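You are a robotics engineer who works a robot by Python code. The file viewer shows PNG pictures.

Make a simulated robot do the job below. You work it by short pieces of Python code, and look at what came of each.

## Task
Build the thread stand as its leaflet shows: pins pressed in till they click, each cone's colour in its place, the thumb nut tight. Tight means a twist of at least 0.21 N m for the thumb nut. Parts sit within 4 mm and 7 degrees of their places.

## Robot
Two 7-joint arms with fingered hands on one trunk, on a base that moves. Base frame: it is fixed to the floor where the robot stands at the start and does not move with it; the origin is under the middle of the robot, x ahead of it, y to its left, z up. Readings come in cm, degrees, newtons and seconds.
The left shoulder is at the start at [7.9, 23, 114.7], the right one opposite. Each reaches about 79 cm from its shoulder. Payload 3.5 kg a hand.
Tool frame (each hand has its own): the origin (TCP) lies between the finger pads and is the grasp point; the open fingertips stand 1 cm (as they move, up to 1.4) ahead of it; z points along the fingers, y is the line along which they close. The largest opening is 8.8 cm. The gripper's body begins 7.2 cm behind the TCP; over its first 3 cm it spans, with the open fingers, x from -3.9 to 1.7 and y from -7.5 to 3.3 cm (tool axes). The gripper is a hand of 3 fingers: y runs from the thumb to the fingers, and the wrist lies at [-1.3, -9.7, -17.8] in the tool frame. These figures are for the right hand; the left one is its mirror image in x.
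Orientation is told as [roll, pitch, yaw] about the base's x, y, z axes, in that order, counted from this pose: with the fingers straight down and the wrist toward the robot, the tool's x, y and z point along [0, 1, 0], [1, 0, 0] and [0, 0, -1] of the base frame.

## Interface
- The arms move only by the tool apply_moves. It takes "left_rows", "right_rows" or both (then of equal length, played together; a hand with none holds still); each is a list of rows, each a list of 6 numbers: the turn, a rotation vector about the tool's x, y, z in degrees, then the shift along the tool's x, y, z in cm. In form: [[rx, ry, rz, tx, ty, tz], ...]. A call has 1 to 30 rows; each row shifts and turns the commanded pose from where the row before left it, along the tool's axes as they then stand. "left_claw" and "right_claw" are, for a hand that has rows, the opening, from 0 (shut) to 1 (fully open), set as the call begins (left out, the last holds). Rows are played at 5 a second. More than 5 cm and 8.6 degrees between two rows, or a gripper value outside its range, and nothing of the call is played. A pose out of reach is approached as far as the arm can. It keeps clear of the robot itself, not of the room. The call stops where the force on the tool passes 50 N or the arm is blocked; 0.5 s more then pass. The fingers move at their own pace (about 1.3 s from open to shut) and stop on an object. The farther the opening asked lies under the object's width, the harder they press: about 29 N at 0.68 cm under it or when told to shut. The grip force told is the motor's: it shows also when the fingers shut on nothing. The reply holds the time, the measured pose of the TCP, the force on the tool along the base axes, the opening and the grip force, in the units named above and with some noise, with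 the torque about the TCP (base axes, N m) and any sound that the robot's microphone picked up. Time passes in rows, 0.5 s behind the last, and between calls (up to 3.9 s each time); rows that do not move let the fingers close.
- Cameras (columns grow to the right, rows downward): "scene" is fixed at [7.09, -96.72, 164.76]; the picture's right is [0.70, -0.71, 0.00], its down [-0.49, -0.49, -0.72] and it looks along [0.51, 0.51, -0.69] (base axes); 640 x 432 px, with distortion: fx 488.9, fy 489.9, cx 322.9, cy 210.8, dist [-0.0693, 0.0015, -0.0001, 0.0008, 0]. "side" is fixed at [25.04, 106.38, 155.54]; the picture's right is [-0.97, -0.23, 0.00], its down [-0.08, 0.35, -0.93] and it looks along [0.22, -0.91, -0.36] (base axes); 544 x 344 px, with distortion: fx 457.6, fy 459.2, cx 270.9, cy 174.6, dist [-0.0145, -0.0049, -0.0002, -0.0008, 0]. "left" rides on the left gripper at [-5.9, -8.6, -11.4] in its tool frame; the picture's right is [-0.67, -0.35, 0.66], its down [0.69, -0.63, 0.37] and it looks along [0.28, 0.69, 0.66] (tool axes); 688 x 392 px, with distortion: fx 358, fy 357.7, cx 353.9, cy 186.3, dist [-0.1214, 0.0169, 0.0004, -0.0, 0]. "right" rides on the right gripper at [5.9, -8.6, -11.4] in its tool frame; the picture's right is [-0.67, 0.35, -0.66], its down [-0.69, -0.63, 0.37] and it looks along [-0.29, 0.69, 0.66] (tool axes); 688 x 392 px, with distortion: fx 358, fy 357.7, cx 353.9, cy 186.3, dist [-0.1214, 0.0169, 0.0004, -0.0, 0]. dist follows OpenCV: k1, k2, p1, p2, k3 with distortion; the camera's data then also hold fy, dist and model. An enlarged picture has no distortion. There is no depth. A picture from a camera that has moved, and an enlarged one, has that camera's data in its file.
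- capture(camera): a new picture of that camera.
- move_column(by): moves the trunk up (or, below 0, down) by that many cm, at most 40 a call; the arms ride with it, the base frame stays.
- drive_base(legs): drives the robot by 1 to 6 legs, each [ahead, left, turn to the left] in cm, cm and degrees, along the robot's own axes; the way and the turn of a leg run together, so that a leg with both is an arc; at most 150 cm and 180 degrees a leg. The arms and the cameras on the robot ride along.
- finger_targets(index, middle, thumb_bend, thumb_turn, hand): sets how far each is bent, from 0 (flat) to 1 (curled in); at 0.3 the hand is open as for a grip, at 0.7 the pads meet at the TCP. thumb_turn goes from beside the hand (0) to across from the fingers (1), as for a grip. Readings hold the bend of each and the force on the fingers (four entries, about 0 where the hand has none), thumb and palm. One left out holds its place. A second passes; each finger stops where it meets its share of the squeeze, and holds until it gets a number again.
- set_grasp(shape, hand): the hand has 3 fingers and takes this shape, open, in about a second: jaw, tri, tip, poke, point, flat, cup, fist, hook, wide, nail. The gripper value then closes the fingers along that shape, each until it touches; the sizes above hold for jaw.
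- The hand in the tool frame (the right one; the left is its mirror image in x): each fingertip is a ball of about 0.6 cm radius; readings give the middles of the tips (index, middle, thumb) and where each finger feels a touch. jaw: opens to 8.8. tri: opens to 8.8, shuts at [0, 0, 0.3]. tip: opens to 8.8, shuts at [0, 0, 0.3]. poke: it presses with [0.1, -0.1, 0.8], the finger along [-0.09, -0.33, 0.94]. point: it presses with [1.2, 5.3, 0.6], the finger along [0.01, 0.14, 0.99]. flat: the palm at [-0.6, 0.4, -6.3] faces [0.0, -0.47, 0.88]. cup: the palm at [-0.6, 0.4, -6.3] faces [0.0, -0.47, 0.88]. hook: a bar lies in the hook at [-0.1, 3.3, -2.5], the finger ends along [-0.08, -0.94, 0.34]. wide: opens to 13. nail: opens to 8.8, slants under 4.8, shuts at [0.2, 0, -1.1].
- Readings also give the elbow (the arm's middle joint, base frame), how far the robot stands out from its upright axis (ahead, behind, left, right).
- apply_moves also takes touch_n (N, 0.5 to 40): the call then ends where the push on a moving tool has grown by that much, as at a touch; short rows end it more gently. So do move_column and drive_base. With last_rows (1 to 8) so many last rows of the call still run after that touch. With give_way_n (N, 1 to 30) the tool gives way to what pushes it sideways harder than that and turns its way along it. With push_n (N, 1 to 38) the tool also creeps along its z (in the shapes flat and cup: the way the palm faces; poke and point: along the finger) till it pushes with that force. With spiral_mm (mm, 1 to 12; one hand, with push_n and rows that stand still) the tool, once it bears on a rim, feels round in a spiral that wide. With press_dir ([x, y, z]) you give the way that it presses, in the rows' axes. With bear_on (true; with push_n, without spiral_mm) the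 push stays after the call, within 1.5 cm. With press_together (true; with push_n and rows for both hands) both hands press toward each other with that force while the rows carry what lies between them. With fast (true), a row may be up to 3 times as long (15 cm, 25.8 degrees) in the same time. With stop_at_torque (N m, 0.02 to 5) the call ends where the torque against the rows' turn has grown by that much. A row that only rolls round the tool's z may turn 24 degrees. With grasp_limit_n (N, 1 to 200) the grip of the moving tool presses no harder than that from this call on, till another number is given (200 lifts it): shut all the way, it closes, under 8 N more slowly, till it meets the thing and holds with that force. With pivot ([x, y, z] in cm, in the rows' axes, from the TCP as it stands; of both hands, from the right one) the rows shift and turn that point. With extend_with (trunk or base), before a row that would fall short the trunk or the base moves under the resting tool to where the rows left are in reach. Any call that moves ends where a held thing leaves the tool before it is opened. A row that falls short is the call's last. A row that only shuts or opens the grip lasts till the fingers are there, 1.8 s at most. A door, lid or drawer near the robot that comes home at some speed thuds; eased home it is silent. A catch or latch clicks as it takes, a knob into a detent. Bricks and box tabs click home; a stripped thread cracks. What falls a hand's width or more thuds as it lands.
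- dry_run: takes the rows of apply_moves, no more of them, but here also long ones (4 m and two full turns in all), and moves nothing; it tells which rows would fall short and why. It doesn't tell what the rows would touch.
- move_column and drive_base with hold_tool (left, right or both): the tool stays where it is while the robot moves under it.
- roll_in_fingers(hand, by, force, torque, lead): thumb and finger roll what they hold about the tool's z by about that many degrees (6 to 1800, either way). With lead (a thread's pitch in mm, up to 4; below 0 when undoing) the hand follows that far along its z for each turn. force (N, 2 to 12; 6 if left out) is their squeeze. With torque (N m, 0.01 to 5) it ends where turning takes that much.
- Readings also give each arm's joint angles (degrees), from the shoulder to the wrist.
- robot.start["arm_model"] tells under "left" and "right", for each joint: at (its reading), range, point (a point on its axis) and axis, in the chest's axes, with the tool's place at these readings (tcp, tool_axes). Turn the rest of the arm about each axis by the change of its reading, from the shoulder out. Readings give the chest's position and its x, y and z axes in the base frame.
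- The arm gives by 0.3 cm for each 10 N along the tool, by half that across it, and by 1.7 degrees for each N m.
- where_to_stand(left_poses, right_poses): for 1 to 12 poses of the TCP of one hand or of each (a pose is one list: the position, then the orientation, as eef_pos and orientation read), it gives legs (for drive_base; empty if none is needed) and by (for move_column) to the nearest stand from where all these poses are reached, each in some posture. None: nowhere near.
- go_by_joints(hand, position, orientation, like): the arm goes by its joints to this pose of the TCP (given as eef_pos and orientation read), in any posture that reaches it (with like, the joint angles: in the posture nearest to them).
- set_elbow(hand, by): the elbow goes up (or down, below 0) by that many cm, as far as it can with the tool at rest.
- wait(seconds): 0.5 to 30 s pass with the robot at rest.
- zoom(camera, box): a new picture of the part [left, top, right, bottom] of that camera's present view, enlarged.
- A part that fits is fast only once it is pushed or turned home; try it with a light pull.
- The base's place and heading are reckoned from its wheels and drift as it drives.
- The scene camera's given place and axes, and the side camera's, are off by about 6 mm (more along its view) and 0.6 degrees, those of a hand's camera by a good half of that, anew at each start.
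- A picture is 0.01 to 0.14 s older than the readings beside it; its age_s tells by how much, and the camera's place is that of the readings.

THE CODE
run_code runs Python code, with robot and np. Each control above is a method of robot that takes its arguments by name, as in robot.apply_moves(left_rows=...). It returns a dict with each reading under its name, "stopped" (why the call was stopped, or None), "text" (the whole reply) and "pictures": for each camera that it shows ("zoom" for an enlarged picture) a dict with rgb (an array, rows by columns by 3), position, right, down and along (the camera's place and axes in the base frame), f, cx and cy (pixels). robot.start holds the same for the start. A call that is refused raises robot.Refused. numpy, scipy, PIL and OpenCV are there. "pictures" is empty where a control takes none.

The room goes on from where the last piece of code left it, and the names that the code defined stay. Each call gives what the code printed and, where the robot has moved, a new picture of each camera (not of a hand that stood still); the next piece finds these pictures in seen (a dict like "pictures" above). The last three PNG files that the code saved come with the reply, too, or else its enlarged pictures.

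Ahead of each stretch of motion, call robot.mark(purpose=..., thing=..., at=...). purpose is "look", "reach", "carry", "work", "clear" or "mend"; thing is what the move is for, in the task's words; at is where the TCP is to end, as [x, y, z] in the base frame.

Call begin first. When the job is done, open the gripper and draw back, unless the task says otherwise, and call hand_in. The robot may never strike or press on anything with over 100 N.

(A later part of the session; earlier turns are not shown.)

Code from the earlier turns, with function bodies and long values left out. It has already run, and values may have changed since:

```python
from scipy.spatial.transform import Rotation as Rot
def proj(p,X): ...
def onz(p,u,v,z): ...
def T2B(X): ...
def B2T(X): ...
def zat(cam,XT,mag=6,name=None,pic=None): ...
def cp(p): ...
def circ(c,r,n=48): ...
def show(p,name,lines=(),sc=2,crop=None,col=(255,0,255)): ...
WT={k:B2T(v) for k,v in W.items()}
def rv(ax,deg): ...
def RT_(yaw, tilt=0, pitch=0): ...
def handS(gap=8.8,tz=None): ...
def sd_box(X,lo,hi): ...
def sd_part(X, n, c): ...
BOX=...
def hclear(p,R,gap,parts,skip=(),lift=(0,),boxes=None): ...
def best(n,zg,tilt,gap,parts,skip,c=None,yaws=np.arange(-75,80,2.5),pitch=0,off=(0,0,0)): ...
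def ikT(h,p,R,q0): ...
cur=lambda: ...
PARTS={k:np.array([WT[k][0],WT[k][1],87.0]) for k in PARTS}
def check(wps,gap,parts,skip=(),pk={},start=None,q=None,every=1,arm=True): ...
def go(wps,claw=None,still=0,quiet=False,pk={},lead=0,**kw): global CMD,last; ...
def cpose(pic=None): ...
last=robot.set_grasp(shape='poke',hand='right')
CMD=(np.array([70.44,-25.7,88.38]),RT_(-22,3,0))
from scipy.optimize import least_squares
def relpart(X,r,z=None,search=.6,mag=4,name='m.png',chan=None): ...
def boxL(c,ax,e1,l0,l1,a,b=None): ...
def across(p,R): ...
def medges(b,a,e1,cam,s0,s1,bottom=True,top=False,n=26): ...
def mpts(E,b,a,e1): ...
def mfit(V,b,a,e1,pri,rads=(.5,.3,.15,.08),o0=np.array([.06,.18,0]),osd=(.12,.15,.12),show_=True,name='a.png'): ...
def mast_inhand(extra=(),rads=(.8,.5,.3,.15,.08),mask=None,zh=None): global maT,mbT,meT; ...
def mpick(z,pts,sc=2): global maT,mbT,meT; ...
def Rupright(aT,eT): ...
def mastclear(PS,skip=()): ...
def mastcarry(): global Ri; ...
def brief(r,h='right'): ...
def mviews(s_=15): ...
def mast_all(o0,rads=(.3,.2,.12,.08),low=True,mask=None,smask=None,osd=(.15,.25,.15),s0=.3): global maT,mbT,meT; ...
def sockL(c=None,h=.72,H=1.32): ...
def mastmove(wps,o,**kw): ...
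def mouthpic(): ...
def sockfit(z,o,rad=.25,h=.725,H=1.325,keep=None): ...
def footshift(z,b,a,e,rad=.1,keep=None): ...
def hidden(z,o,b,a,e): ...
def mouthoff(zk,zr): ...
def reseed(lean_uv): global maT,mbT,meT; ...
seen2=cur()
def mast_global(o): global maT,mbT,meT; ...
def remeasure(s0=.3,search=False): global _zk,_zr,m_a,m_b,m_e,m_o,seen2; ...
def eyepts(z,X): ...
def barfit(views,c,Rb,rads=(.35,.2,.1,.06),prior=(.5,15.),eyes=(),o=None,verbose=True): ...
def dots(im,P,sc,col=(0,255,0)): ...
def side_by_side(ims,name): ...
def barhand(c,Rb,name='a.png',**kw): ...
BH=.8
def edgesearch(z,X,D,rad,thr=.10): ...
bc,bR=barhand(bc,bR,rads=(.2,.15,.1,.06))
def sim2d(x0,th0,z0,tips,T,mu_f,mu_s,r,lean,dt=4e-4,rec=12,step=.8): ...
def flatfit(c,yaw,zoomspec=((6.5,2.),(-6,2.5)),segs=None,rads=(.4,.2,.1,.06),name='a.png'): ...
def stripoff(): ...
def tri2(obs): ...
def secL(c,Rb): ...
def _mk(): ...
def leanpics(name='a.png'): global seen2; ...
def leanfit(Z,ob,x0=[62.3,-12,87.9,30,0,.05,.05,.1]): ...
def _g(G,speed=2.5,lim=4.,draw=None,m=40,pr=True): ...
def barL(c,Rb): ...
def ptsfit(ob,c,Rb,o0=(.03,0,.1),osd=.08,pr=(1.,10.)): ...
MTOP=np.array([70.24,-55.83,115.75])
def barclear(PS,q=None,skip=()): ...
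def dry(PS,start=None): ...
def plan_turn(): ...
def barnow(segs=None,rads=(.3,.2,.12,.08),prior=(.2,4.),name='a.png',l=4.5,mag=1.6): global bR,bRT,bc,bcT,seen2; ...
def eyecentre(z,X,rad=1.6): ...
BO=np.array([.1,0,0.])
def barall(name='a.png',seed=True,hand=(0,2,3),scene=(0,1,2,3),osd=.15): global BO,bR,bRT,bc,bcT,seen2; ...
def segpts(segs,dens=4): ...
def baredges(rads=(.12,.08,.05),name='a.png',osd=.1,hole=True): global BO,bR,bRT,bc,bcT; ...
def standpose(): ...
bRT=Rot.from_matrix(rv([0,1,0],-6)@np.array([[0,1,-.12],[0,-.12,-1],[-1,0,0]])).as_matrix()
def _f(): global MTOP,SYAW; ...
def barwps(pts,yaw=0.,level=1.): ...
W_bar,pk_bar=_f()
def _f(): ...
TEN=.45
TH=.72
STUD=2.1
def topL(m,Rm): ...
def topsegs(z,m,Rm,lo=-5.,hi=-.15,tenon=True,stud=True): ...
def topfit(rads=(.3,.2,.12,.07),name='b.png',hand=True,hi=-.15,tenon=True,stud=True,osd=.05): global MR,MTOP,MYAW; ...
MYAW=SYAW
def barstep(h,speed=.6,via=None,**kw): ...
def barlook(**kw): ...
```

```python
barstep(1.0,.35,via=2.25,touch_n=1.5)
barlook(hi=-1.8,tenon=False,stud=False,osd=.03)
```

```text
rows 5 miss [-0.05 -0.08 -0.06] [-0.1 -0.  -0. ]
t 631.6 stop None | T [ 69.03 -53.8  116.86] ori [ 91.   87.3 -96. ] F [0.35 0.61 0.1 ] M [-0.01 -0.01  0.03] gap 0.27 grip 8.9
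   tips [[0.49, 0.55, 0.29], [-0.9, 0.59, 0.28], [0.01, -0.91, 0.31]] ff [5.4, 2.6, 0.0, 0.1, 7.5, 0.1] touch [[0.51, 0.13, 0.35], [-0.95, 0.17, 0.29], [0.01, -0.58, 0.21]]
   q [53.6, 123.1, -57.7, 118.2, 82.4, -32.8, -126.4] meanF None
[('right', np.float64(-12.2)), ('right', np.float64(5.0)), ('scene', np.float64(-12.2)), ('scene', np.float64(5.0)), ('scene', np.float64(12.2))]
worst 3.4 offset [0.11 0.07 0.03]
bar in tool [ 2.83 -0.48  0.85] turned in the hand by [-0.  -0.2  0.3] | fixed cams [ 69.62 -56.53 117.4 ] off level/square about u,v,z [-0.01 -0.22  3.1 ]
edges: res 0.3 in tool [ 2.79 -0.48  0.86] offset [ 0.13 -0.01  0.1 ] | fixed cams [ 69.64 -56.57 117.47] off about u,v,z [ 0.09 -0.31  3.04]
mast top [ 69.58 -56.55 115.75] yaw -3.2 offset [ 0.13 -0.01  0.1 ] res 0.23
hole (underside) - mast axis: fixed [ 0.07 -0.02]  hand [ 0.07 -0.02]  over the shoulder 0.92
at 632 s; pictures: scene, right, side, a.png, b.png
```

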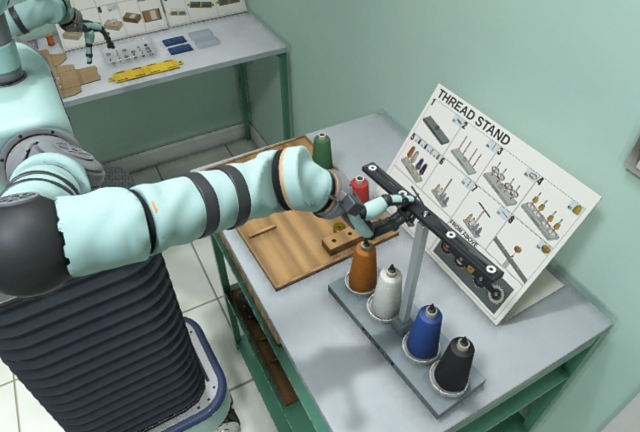

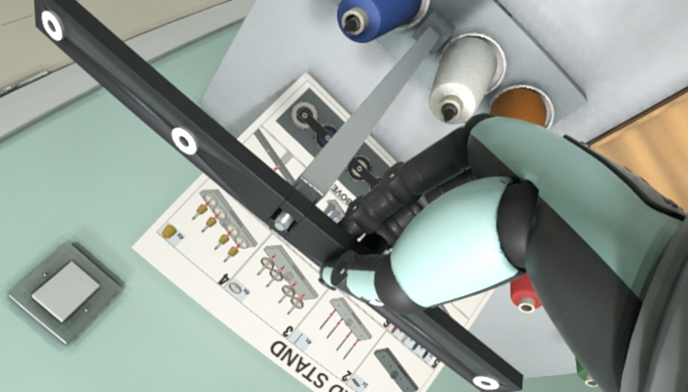

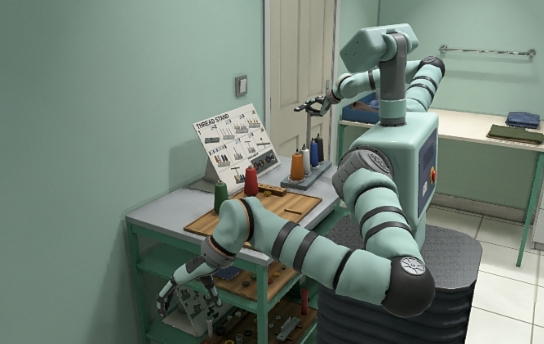

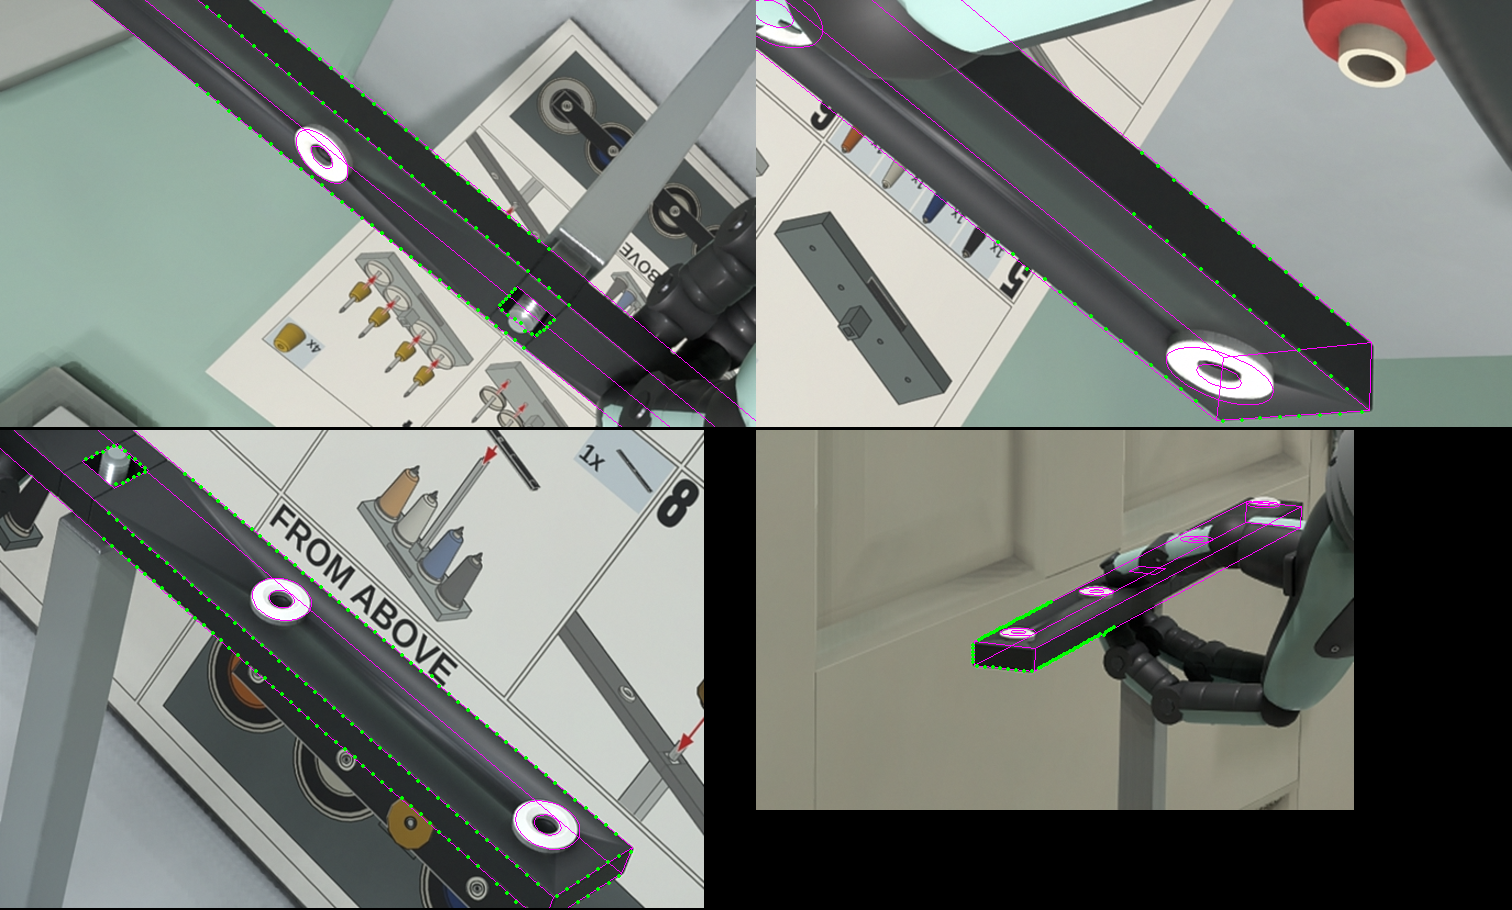

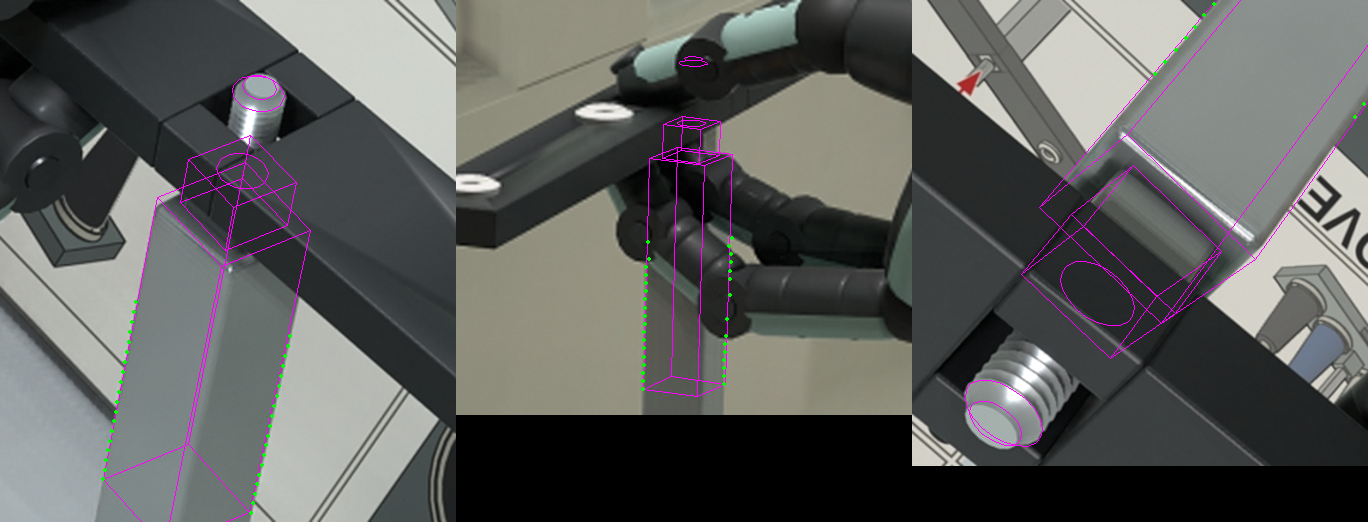

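```python
def _f():
    go([(CMD[0]+[-.06,.02,-.15],CMD[1],.2,.05),(CMD[0]+[-.06,.02,-1.0],CMD[1],.2)],touch_n=1.5)
    barlook(hi=-1.8,tenon=False,stud=False,osd=.03)
_f()
```

```text
rows 6 miss [ 0.01 -0.05 -0.07] [ 0.  -0.1 -0. ]
t 633.1 stop None | T [ 69.02 -53.77 115.83] ori [ 91.6  87.4 -95.4] F [ 0.24 -0.14 -0.4 ] M [ 0.    0.   -0.01] gap 0.33 grip 9.1
   tips [[0.49, 0.55, 0.29], [-0.9, 0.59, 0.28], [-0.11, -0.92, 0.19]] ff [4.8, 2.6, 0.0, 0.0, 7.8, 0.0] touch [[0.47, 0.18, 0.38], [-0.86, 0.18, 0.25], [0.03, -0.57, 0.29]]
   q [53.0, 122.6, -58.9, 118.6, 78.6, -31.3, -123.9] meanF None
[('right', np.float64(-12.2)), ('right', np.float64(5.0)), ('scene', np.float64(-12.2)), ('scene', np.float64(5.0)), ('scene', np.float64(12.2))]
worst 2.3 offset [0.01 0.   0.02]
bar in tool [ 2.84 -0.65  0.64] turned in the hand by [ 0.4  1.7 -2.6] | fixed cams [ 69.4  -56.72 116.7 ] off level/square about u,v,z [-2.5  -0.43  1.39]
edges: res 0.34 in tool [ 2.79 -0.61  0.76] offset [-0.04  0.01 -0.03] | fixed cams [ 69.48 -56.69 116.6 ] off about u,v,z [-2.17 -1.13  1.77]
mast top [ 69.48 -56.65 115.75] yaw -2.5 offset [-0.04  0.08 -0.03] res 0.4
hole (underside) - mast axis: fixed [ 0.01 -0.07]  hand [0.01 0.  ]  over the shoulder 0.05
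at 633 s; pictures: scene, right, side, a.png, b.png
```

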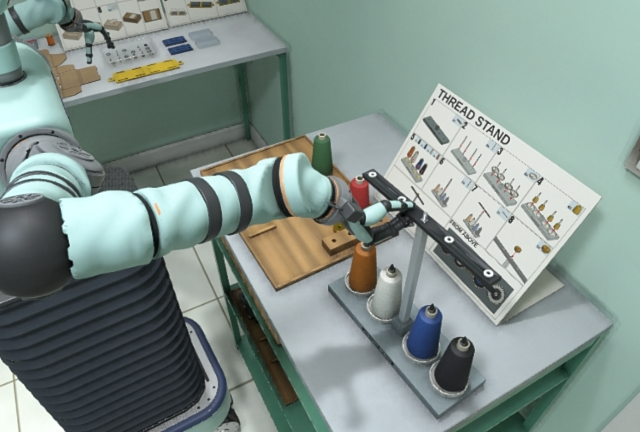

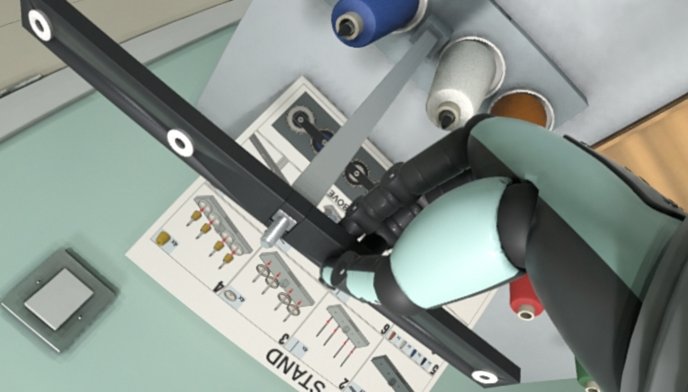

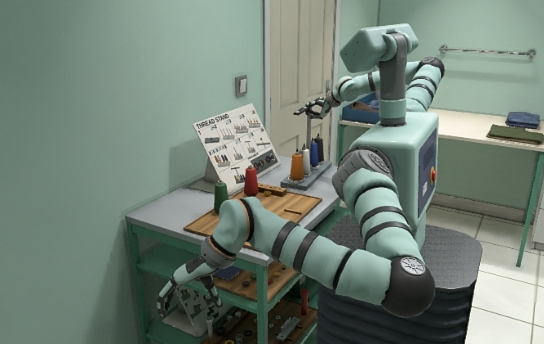

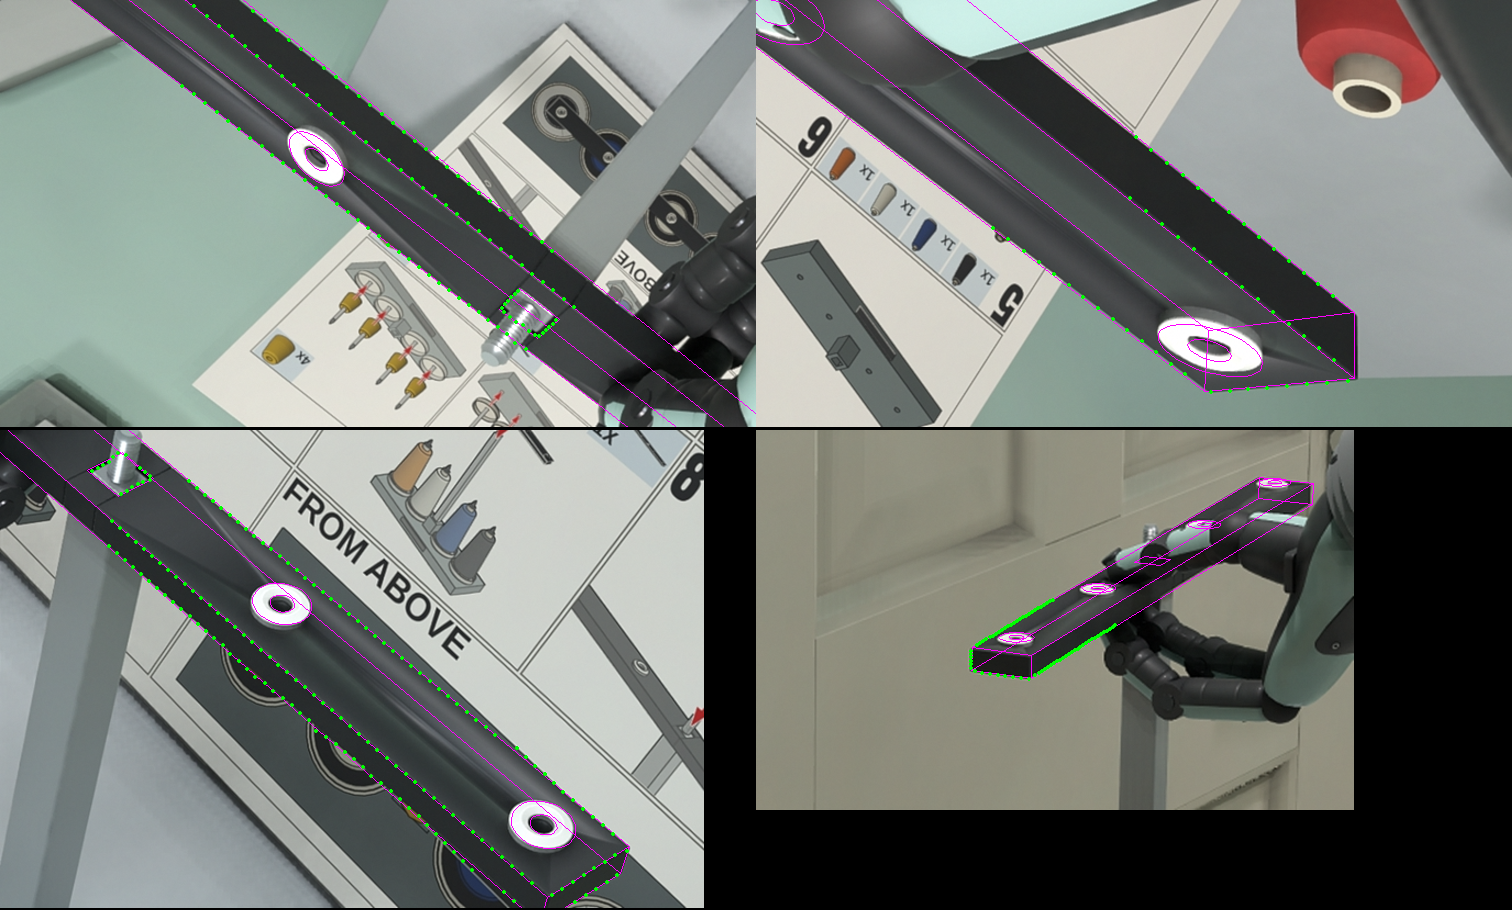

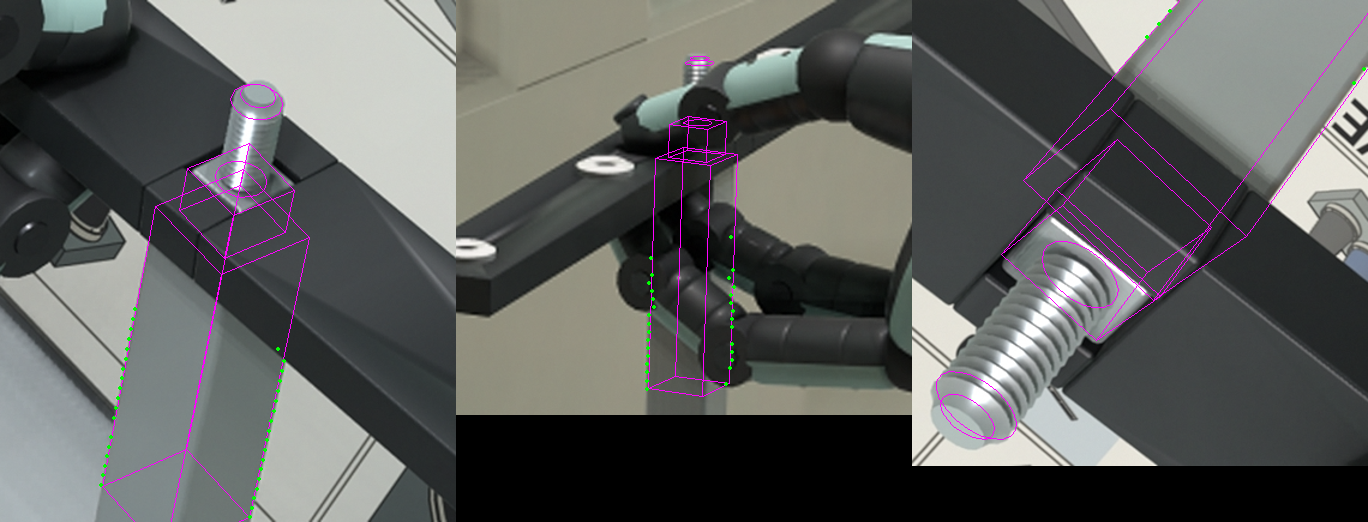

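```python
BOX['bar']=([67.6,-70.2,115.6],[71.5,-43.1,116.8])
def nutL(c,Rn=np.eye(3),ph=0.):
    """c: middle of the nut's top face"""
    a=np.radians(np.arange(13)*30+ph); P=lambda r,h:c+np.c_[r*np.cos(a),r*np.sin(a),np.full(13,h)]@Rn.T
    return [P(NR,0),P(NR,-NH),c+circ(np.zeros(3),.3,20)@Rn.T,c+circ(np.array([0,0,-NT]),.8,24)@Rn.T]
NR=1.35; NH=1.0; NT=1.42
def _f():
    c=WT['nut']; side_by_side([show(zat('scene',c,20,pic=seen2),None,nutL(c),sc=1.1),show(zat('side',c-[0,0,.5],24,pic=seen2),None,nutL(c),sc=1.3)],'a.png')
    for gap in (3.4,3.8):
        for tilt in (0,): best('nut',88.25,tilt,gap,PARTS,('nut',),c=WT['nut'],yaws=np.arange(-60,60,2.5),off=(-.15,-.2,0))
_f()
```

```text
nut tilt 0 -50:-1.35(block) -48:-1.35(block) -15:-0.59(block) 10:-0.73(red) 58:-0.54(block)
nut tilt 0 -45:-1.35(block) -15:-0.63(block) 10:-0.81(red) 55:-0.61(block)
at 633 s; pictures: a.png
```

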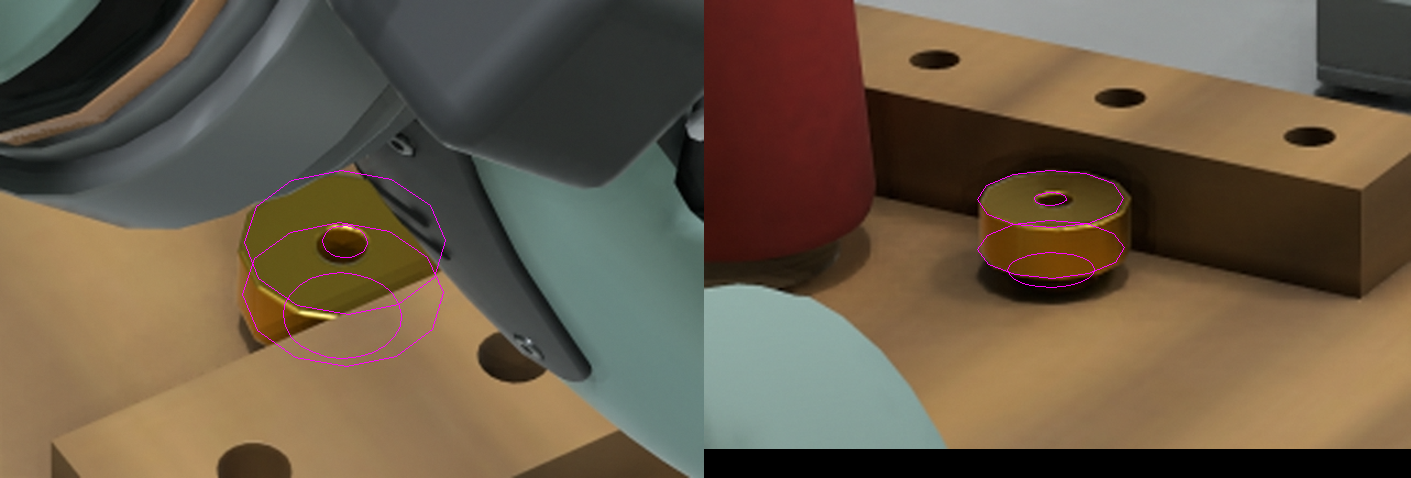

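```python
def _f():
    c=WT['nut']; z1=zat('scene',c,20,pic=seen2); z2=zat('side',c-[0,0,.5],24,pic=seen2)
    print('nut bore',tri2([(z1,342,245,1.1),(z2,1055-704,199,1.3)]))
    P=lambda z,x,y,s,h:B2T(onz(cp(z),(x+.5)/s-.5,(y+.5)/s-.5,h))
    print('block corner',tri2([(z1,51,441,1.1),(z2,1362-704,189,1.3)]),'foot',P(z2,1361-704,296,1.3,87.),P(z2,1361-704,296,1.3,86.9))
    print('block edge',P(z1,440,270,1.1,89.05),P(z1,51,441,1.1,89.05))
    X=WT['red']; a=zat('scene',X-[0,0,5],6,pic=seen2); b=zat('side',X-[0,0,5],8,pic=seen2)
    L=[circ(X,.87,24),circ(X-[0,0,1.08],1.87,30),circ(X-[0,0,10.6],2.85,30)]+boxL(np.array([76,-32.4,87]),[0,0,1],[1,0,0],0,2.05,8.1,1.6)+nutL(c)
    side_by_side([show(a,None,L,sc=1.1),show(b,None,L,sc=1.3)],'a.png')
    for yaw in (-20,-15,-10,-5,0,5):
        R=RT_(yaw); p=np.array([c[0],c[1],88.25])-R@[-.15,-.2,0]; S=handS(3.4); Xs=S[:,:3]@R.T+p
        db=sd_box(Xs,*BOX['block'])-S[:,3]; dr=sd_part(Xs,'red',PARTS['red'])-S[:,3]
        print(yaw,'block %.2f'%db.min(),S[db.argmin()].round(1),'red %.2f'%dr.min(),S[dr.argmin()].round(1))
_f()
```

```text
nut bore [ 73.57 -28.8   88.41]
block corner [ 68.08 -30.45  89.09] foot [ 68.03 -30.37  87.  ] [ 68.14 -30.57  86.9 ]
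block edge [ 74.1  -30.38  89.05] [ 68.1  -30.42  89.05]
-20 block -0.86 [-1.1  3.4 -0.7  0.8] red -0.31 [ 0.9  3.4 -3.   0.8]
-15 block -0.59 [-1.1  3.4 -0.7  0.8] red -0.53 [ 0.9  3.4 -3.   0.8]
-10 block -0.30 [-1.1  3.4 -0.7  0.8] red -0.70 [ 0.9  3.4 -3.   0.8]
-5 block -0.01 [-1.1  3.4 -0.7  0.8] red -0.81 [ 0.9  3.4 -3.   0.8]
0 block 0.30 [-1.1  3.5 -1.3  0.8] red -0.86 [ 0.9  3.4 -3.   0.8]
5 block 0.62 [-1.1  3.4 -0.7  0.8] red -0.83 [ 0.9  3.4 -3.   0.8]
at 633 s; pictures: a.png
```

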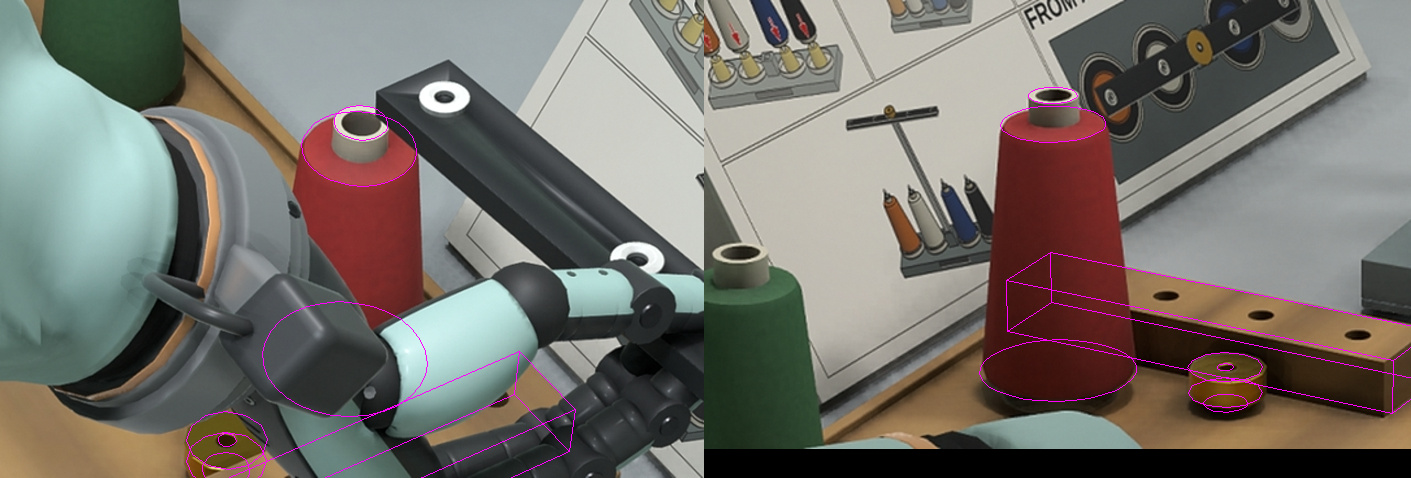

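```python
BOX['block']=([68.05,-34.3,87],[84,-30.4,89.07]); WT['nut']=np.array([73.57,-28.8,88.41]); PARTS['nut']=np.array([73.57,-28.8,87.]); NR=1.42
def _f():
    for gap in (6.,7.,8.):
        for yaw in (0,-6):
            R=RT_(yaw); y=gap/2+.6; mid=np.array([73.57+2.12,-28.75,88.25]); p=mid-R@[-.2,y,0]; S=handS(gap); Xs=S[:,:3]@R.T+p
            print(gap,yaw,p,[ '%s %.2f'%(k,v) for k,v in (('block',(sd_box(Xs,*BOX['block'])-S[:,3]).min()),('red',min((sd_part(Xs+[0,0,l],'red',PARTS['red'])-S[:,3]).min() for l in (0,1,2,4,7))),('nut',(sd_part(Xs,'nut',PARTS['nut'])-S[:,3]).min()))],hclear(p,R,gap,PARTS,('nut','block','red')))
    p,R=CMD; Rg=RT_(-6); rvv=Rot.from_matrix(Rg@R.T).as_rotvec(); ang=np.degrees(np.linalg.norm(rvv)); ax=rvv/np.linalg.norm(rvv)
    if ax[2]>0: ax=-ax; ang=360-ang
    print(ax,ang); Rk=lambda k:rv(ax,ang*k)@R
    W=[(p+[-4.2,1.,0],R,1.6,1.5),(np.array([63.5,-41,116.]),Rk(.2),None,5.),(np.array([67.5,-30,111.]),Rk(.62),None,5.),(np.array([70.8,-28,101.]),Rk(1),None,4.),(np.array([71.4,-28.1,91.3]),Rg,2.5)]
    pk=dict(vmax=3.8,wmax=8.2,acc=1.)
    PS,q=check(W,3.,PARTS,start=CMD,pk=pk); check(W,7.,PARTS,start=CMD,pk=pk,arm=False); dry(PS); return W,pk
W_nut,pk_nut=_f()
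```

```text
6.0 0 [ 72.09 -28.55  88.25] ['block -0.03', 'red 0.04', 'nut 0.27'] (np.float64(1.0896694214876077), 'table')
6.0 -6 [ 72.13 -28.17  88.25] ['block -0.10', 'red -0.02', 'nut 0.20'] (np.float64(1.0896694214876077), 'table')
7.0 0 [ 71.59 -28.55  88.25] ['block -0.01', 'red 0.17', 'nut 0.27'] (np.float64(1.1547520661156994), 'table')
7.0 -6 [ 71.63 -28.12  88.25] ['block -0.08', 'red 0.09', 'nut 0.20'] (np.float64(1.1547520661156994), 'table')
8.0 0 [ 71.09 -28.55  88.25] ['block 0.02', 'red 0.29', 'nut 0.27'] (np.float64(1.2508264462809904), 'table')
8.0 -6 [ 71.14 -28.07  88.25] ['block -0.02', 'red 0.21', 'nut 0.20'] (np.float64(1.2508264462809904), 'table')
[ 0.7  -0.1  -0.71] 181.1938013245356
32 rows: 0.6bar 0.6bar 1.4bar 2.0bar 2.3bar 2.4bar 2.5bar 3.0bar 3.4bar 3.7bar 4.2bar 4.8bar 5.7bar 6.7bar 7.8bar 9.1bar 10.3bar 11.5bar 12.5bar 12.2red 11.2red 10.1red 9.0red 7.9red 6.9red 5.8red 4.5red 3.3red 2.7red 2.2red 1.9red 1.5block
   arm (np.float64(8.7), 'bar', 28) q end [ 54.  68. -60. 113.  62. -79.  95.] elbow [ 44. -50. 114.] err 0.00
32 rows: 0.9mast 1.9mast 3.0bar 3.4bar 3.6bar 3.8bar 3.7bar 4.2bar 4.2bar 4.1bar 4.1bar 4.5bar 5.1bar 5.9bar 6.9bar 8.1bar 9.3bar 10.6bar 11.6bar 10.9red 9.8red 8.7red 7.6red 6.5red 5.5red 4.5red 3.2red 2.1red 1.3red 0.9red 0.7red 0.6red
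every row is in reach
right fingertips at the last pose, as now bent (base frame): [[62.5, -45.4, 90.9], [62.0, -46.7, 90.9], [60.8, -45.2, 91.0]]
at 633 s; pictures: scene, side
```

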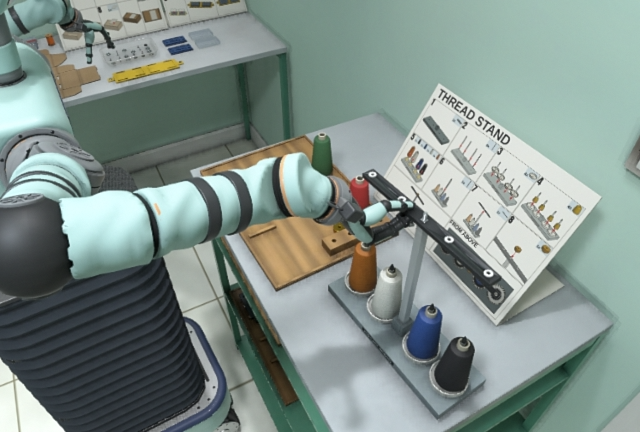

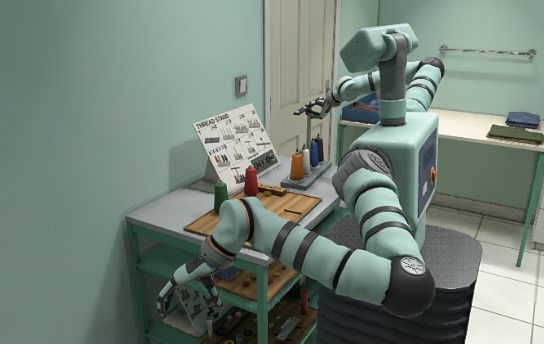

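```python
def _f():
    global seen2
    p,R=CMD
    robot.mark(purpose='clear',thing='guide bar',at=list(map(float,T2B(p+[-5,1.2,0]))))
    go([(p+[-5.,1.2,0],R,1.8)],claw=8./8.8,lead=3,pk=dict(acc=1.2))
    seen2=cur(); show(zat('scene',MTOP,3,pic=seen2),'a.png',sc=2); show(zat('side',MTOP,6,pic=seen2),'b.png',sc=2)
_f()
```

```text
rows 7 miss [-0.01 -0.11 -0.13] [ 0.  -0.1 -0.1]
t 636.5 stop None | T [ 64.   -52.63 115.75] ori [ 91.9  87.4 -95.2] F [-0.07 -0.12 -0.1 ] M [-0.01  0.03 -0.02] gap 8.08 grip 0.0
   tips [[0.47, 4.39, 0.41], [-0.87, 4.63, 0.35], [-0.06, -4.7, 0.19]] ff [0.0, 0.1, 0.1, 0.0, 0.0, 0.0] touch None
   q [55.2, 133.1, -65.0, 128.8, 72.5, -25.5, -119.1] meanF None
at 636 s; pictures: scene, right, side, a.png, b.png
```

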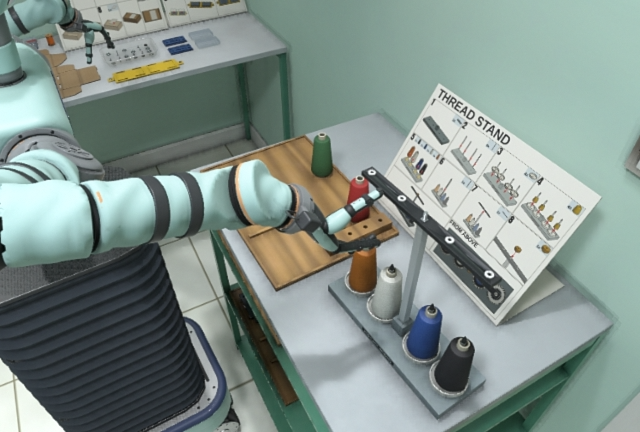

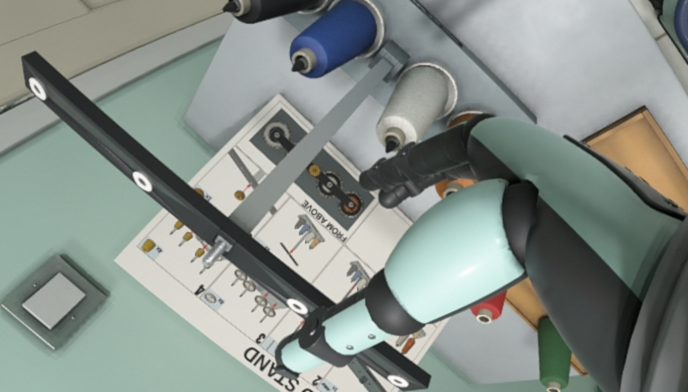

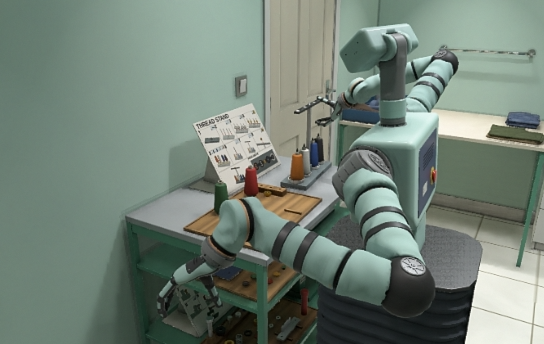

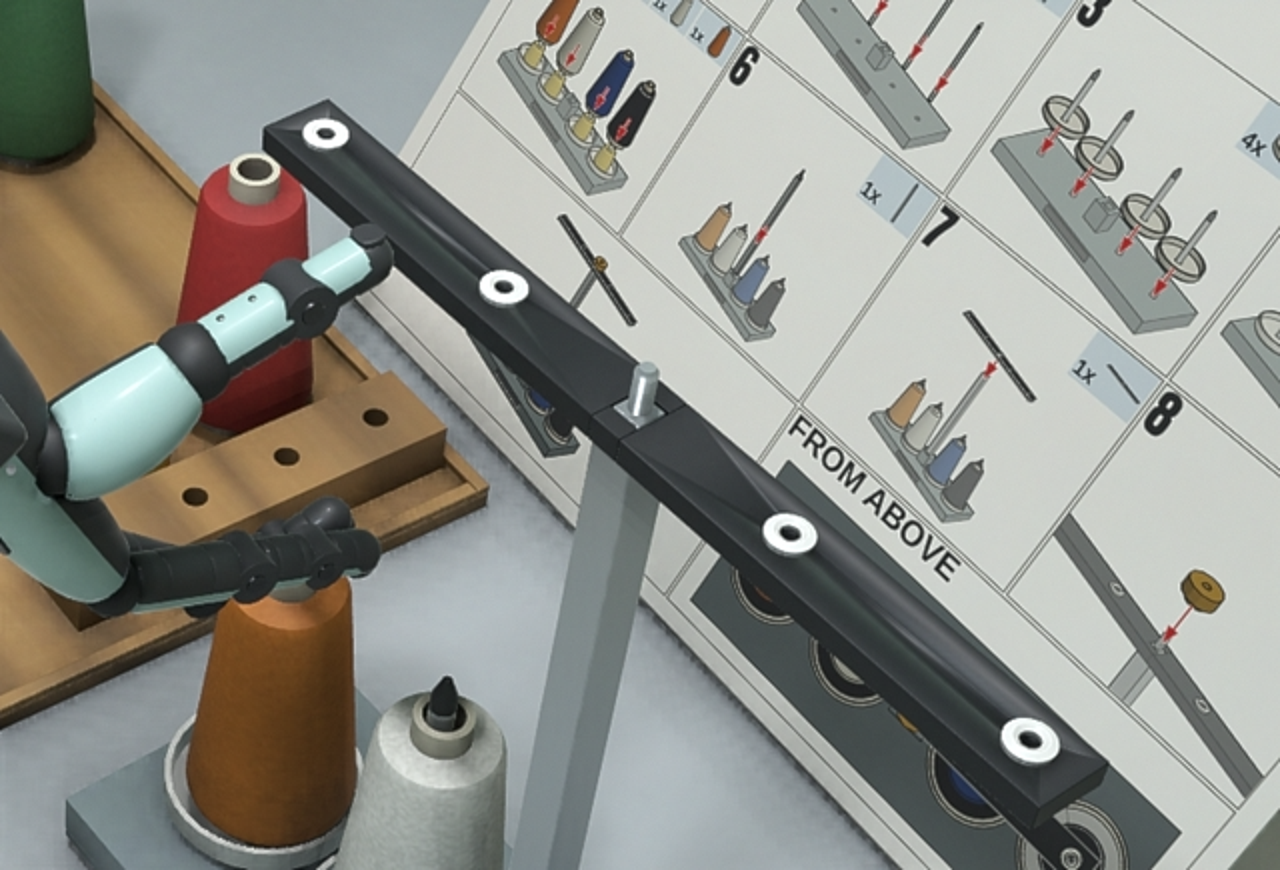

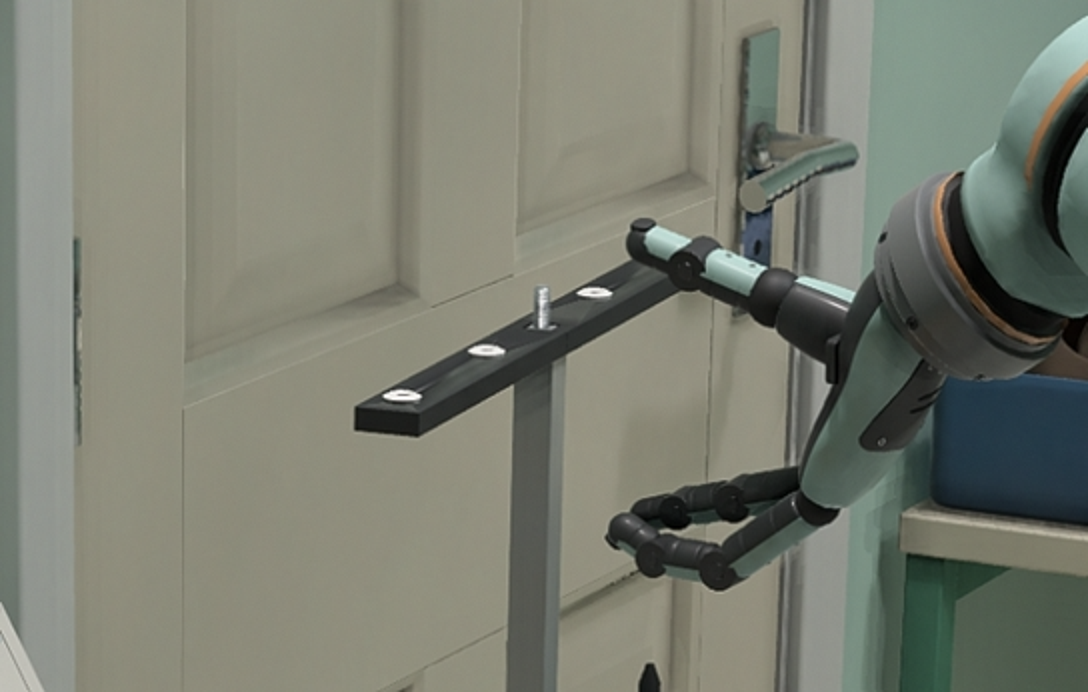

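```python
def _f():
    p,R=CMD; Rg=RT_(-4); rvv=Rot.from_matrix(Rg@R.T).as_rotvec(); ang=np.degrees(np.linalg.norm(rvv)); ax=rvv/np.linalg.norm(rvv)
    if ax[2]>0: ax=-ax; ang=360-ang
    Rk=lambda k:rv(ax,ang*k)@R
    W=[(np.array([62.3,-42,115.5]),Rk(.2),None,5.),(np.array([66.,-30,110.]),Rk(.62),None,5.),(np.array([68.8,-27.8,100.]),Rk(1),None,4.),(np.array([70.6,-28.1,91.3]),Rg,2.5)]
    pk=dict(vmax=3.8,wmax=8.2,acc=1.)
    PS,q=check(W,8.,PARTS,start=CMD,pk=pk); Q=barclear(PS[:1]) if 0 else None; r=dry(PS)
    q=np.array(last['right_joint angles']); Q=[]
    for p_,R_ in PS: q=ikT('right',p_,R_,q)[0]; Q.append(q)
    print(np.array(Q)[::4].round())
    if len(PS)<=30 and r['text'].startswith('every'):
        robot.mark(purpose='reach',thing='thumb nut',at=list(map(float,T2B([71.1,-28.2,88.25]))))
        go(W,pk=pk)
_f()
```

```text
29 rows: 4.3bar 4.4bar 4.6bar 4.9bar 5.1bar 5.4bar 5.2bar 5.0bar 5.0bar 5.4bar 6.0bar 6.8bar 7.9bar 9.2bar 10.5bar 11.8bar 11.4red 10.4red 9.3red 8.3red 7.3red 6.2red 5.3red 4.2red 3.3red 2.3red 1.7red 1.2red 1.0red
   arm (np.float64(9.8), 'bar', 26) q end [ 49.  67. -55. 114.  62. -79.  91.] elbow [ 43. -51. 113.] err 0.00
every row is in reach
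right fingertips at the last pose, as now bent (base frame): [[65.4, -46.3, 90.9], [65.0, -47.6, 91.0], [56.5, -43.8, 91.1]]
[[  57.  132.  -66.  129.   71.  -28. -115.]
 [  63.  123.  -57.  142.   72.  -58.  -65.]
 [  59.   99.  -41.  142.   87.  -96.  -16.]
 [  70.   82.  -48.  135.   95. -114.   25.]
 [  73.   76.  -54.  129.   94. -111.   55.]
 [  65.   76.  -53.  125.   86.  -98.   77.]
 [  55.   73.  -52.  121.   74.  -87.   94.]
 [  49.   67.  -55.  114.   62.  -80.   91.]]
rows 29 miss [-0.05  0.16 -0.02] [0.  0.1 0.3]
t 642.6 stop None | T [ 70.55 -27.94  91.28] ori [-0.   0.1 -3.7] F [-0.3   0.33  0.3 ] M [-0.01 -0.01 -0.01] gap 8.08 grip 0.0
   tips [[0.47, 4.39, 0.41], [-0.87, 4.63, 0.35], [-0.06, -4.7, 0.19]] ff [0.0, 0.0, 0.0, 0.0, 0.0, 0.1] touch None
   q [42.3, 63.4, -44.9, 115.2, 62.9, -86.2, 88.1] meanF None
at 643 s; pictures: scene, right, side
```

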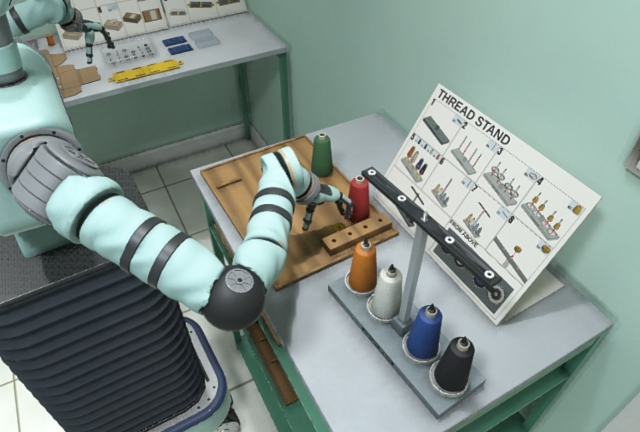

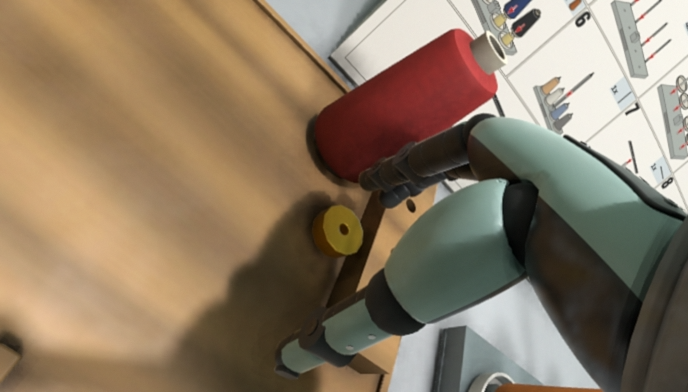

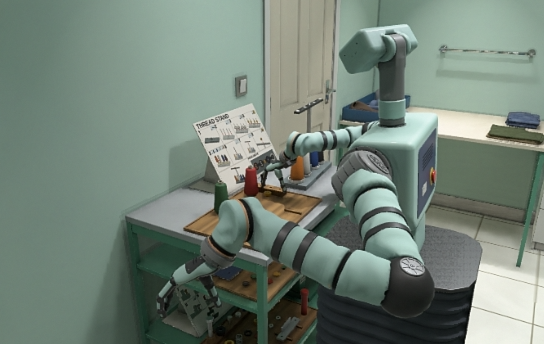

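```python
def _f():
    global seen2,NO
    seen2=cur(); c=WT['nut']
    X,p,R=relpart(c,.3,mag=6,name=None); NO=c-X; print('offset',NO)
    T_=[p+NO+R@t for t in np.array(last['right_fingertips'])]; print(np.round(T_,2))
    L=nutL(c)+boxL(np.array([76,-32.35,87]),[0,0,1],[1,0,0],0,2.07,7.95,1.95)
    z=zat('right',X+[1,0,0],4,pic=seen2); B=[circ(t,.55,20) for t in T_[:2]]
    show(z,'a.png',[l-NO for l in L+B],sc=2)
    side_by_side([show(zat('scene',c+[1,0,2],10,pic=seen2),None,L+B,sc=1.1),show(zat('side',c+[1,0,2],12,pic=seen2),None,L+B,sc=1.3)],'b.png')
_f()
```

```text
Traceback (most recent call last):
  File "code350", line 11, in <module>
    _f()
    ~~^^
  File "code350", line 5, in _f
    X,p,R=relpart(c,.3,mag=6,name=None); NO=c-X; print('offset',NO)
          ~~~~~~~^^^^^^^^^^^^^^^^^^^^^^
  File "code201", line 6, in relpart
    uv,d,s,sc_,E=edgefit(pz,X,r,1,search*pz['f']/dep,chan=chan); sheet([(pz,uv,E,'%.1f %.2f'%(s,sc_))],name,220)
                                                                 ~~~~~^^^^^^^^^^^^^^^^^^^^^^^^^^^^^^^^^^^^^^^^^^
  File "code20", line 25, in sheet
    S.save(name)
    ~~~~~~^^^^^^
ValueError: unknown file extension:
at 643 s; pictures: 2132_zoom.png
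```

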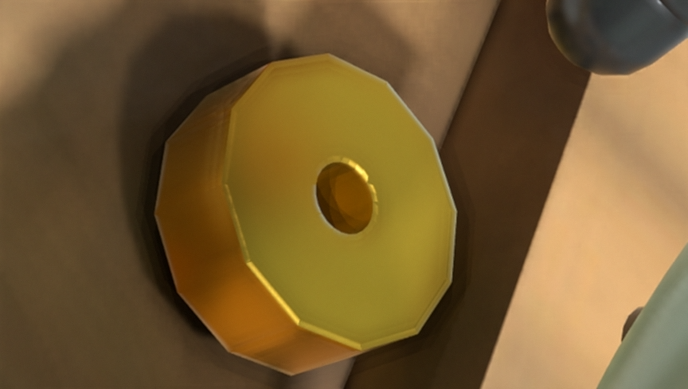

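```python
def _f():
    global NO,NR,NH,NPH
    c=WT['nut']; z=zat('right',c,6,pic=seen2); q=cp(z)
    top=[(330,54),(388,82),(435,141),(457,209),(450,282),(416,335),(360,350),(299,325),(247,261),(225,187),(233,111),(272,63)]; low=[(293,375),(229,353),(177,291),(155,214),(164,141)]
    A=np.array([B2T(onz(q,x,y,c[2]-.02)) for x,y in top]); m=A.mean(0); r=np.hypot(*(A-m)[:,:2].T); a=np.degrees(np.arctan2((A-m)[:,1],(A-m)[:,0]))
    print(m,r.round(2),(a%30).round()); NO=np.r_[(c-m)[:2],0]; NR=r.mean(); NPH=np.median(a%30)
    for h in (.9,1.,1.1,1.2): B=np.array([B2T(onz(q,x,y,c[2]-h)) for x,y in low]); print(h,np.hypot(*(B-m)[:,:2].T).round(2))
    print('bore',B2T(onz(q,346,196,c[2])),'offset',NO)
    p,R=cpose(seen2['right']); T_=[p+NO+R@t for t in np.array(last['right_fingertips'])]; print(np.round(T_,2))
    L=nutL(c,ph=NPH)+boxL(np.array([76,-32.35,87]),[0,0,1],[1,0,0],0,2.07,7.95,1.95)
    z=zat('right',m+[1,0,0],4,pic=seen2); B=[circ(t,.55,20) for t in T_[:2]]
    show(z,'a.png',[l-NO for l in L+B],sc=2)
    side_by_side([show(zat('scene',c+[1,0,2],10,pic=seen2),None,L+B,sc=1.1),show(zat('side',c+[1,0,2],12,pic=seen2),None,L+B,sc=1.3)],'b.png')
_f()
```

```text
[ 73.54 -28.83  88.39] [1.39 1.4  1.39 1.39 1.37 1.39 1.38 1.38 1.37 1.36 1.38 1.39] [3. 3. 3. 4. 3. 2. 2. 4. 3. 5. 4. 4.]
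0.9 [1.42 1.47 1.49 1.48 1.47]
1.0 [1.39 1.41 1.41 1.4  1.43]
1.1 [1.37 1.35 1.33 1.33 1.38]
1.2 [1.35 1.29 1.25 1.26 1.34]
bore [ 73.55 -28.82  88.41] offset [0.03 0.03 0.  ]
[[ 75.13 -27.7   90.75]
 [ 75.28 -29.05  90.81]
 [ 66.02 -27.65  90.98]]
at 643 s; pictures: a.png, b.png
```

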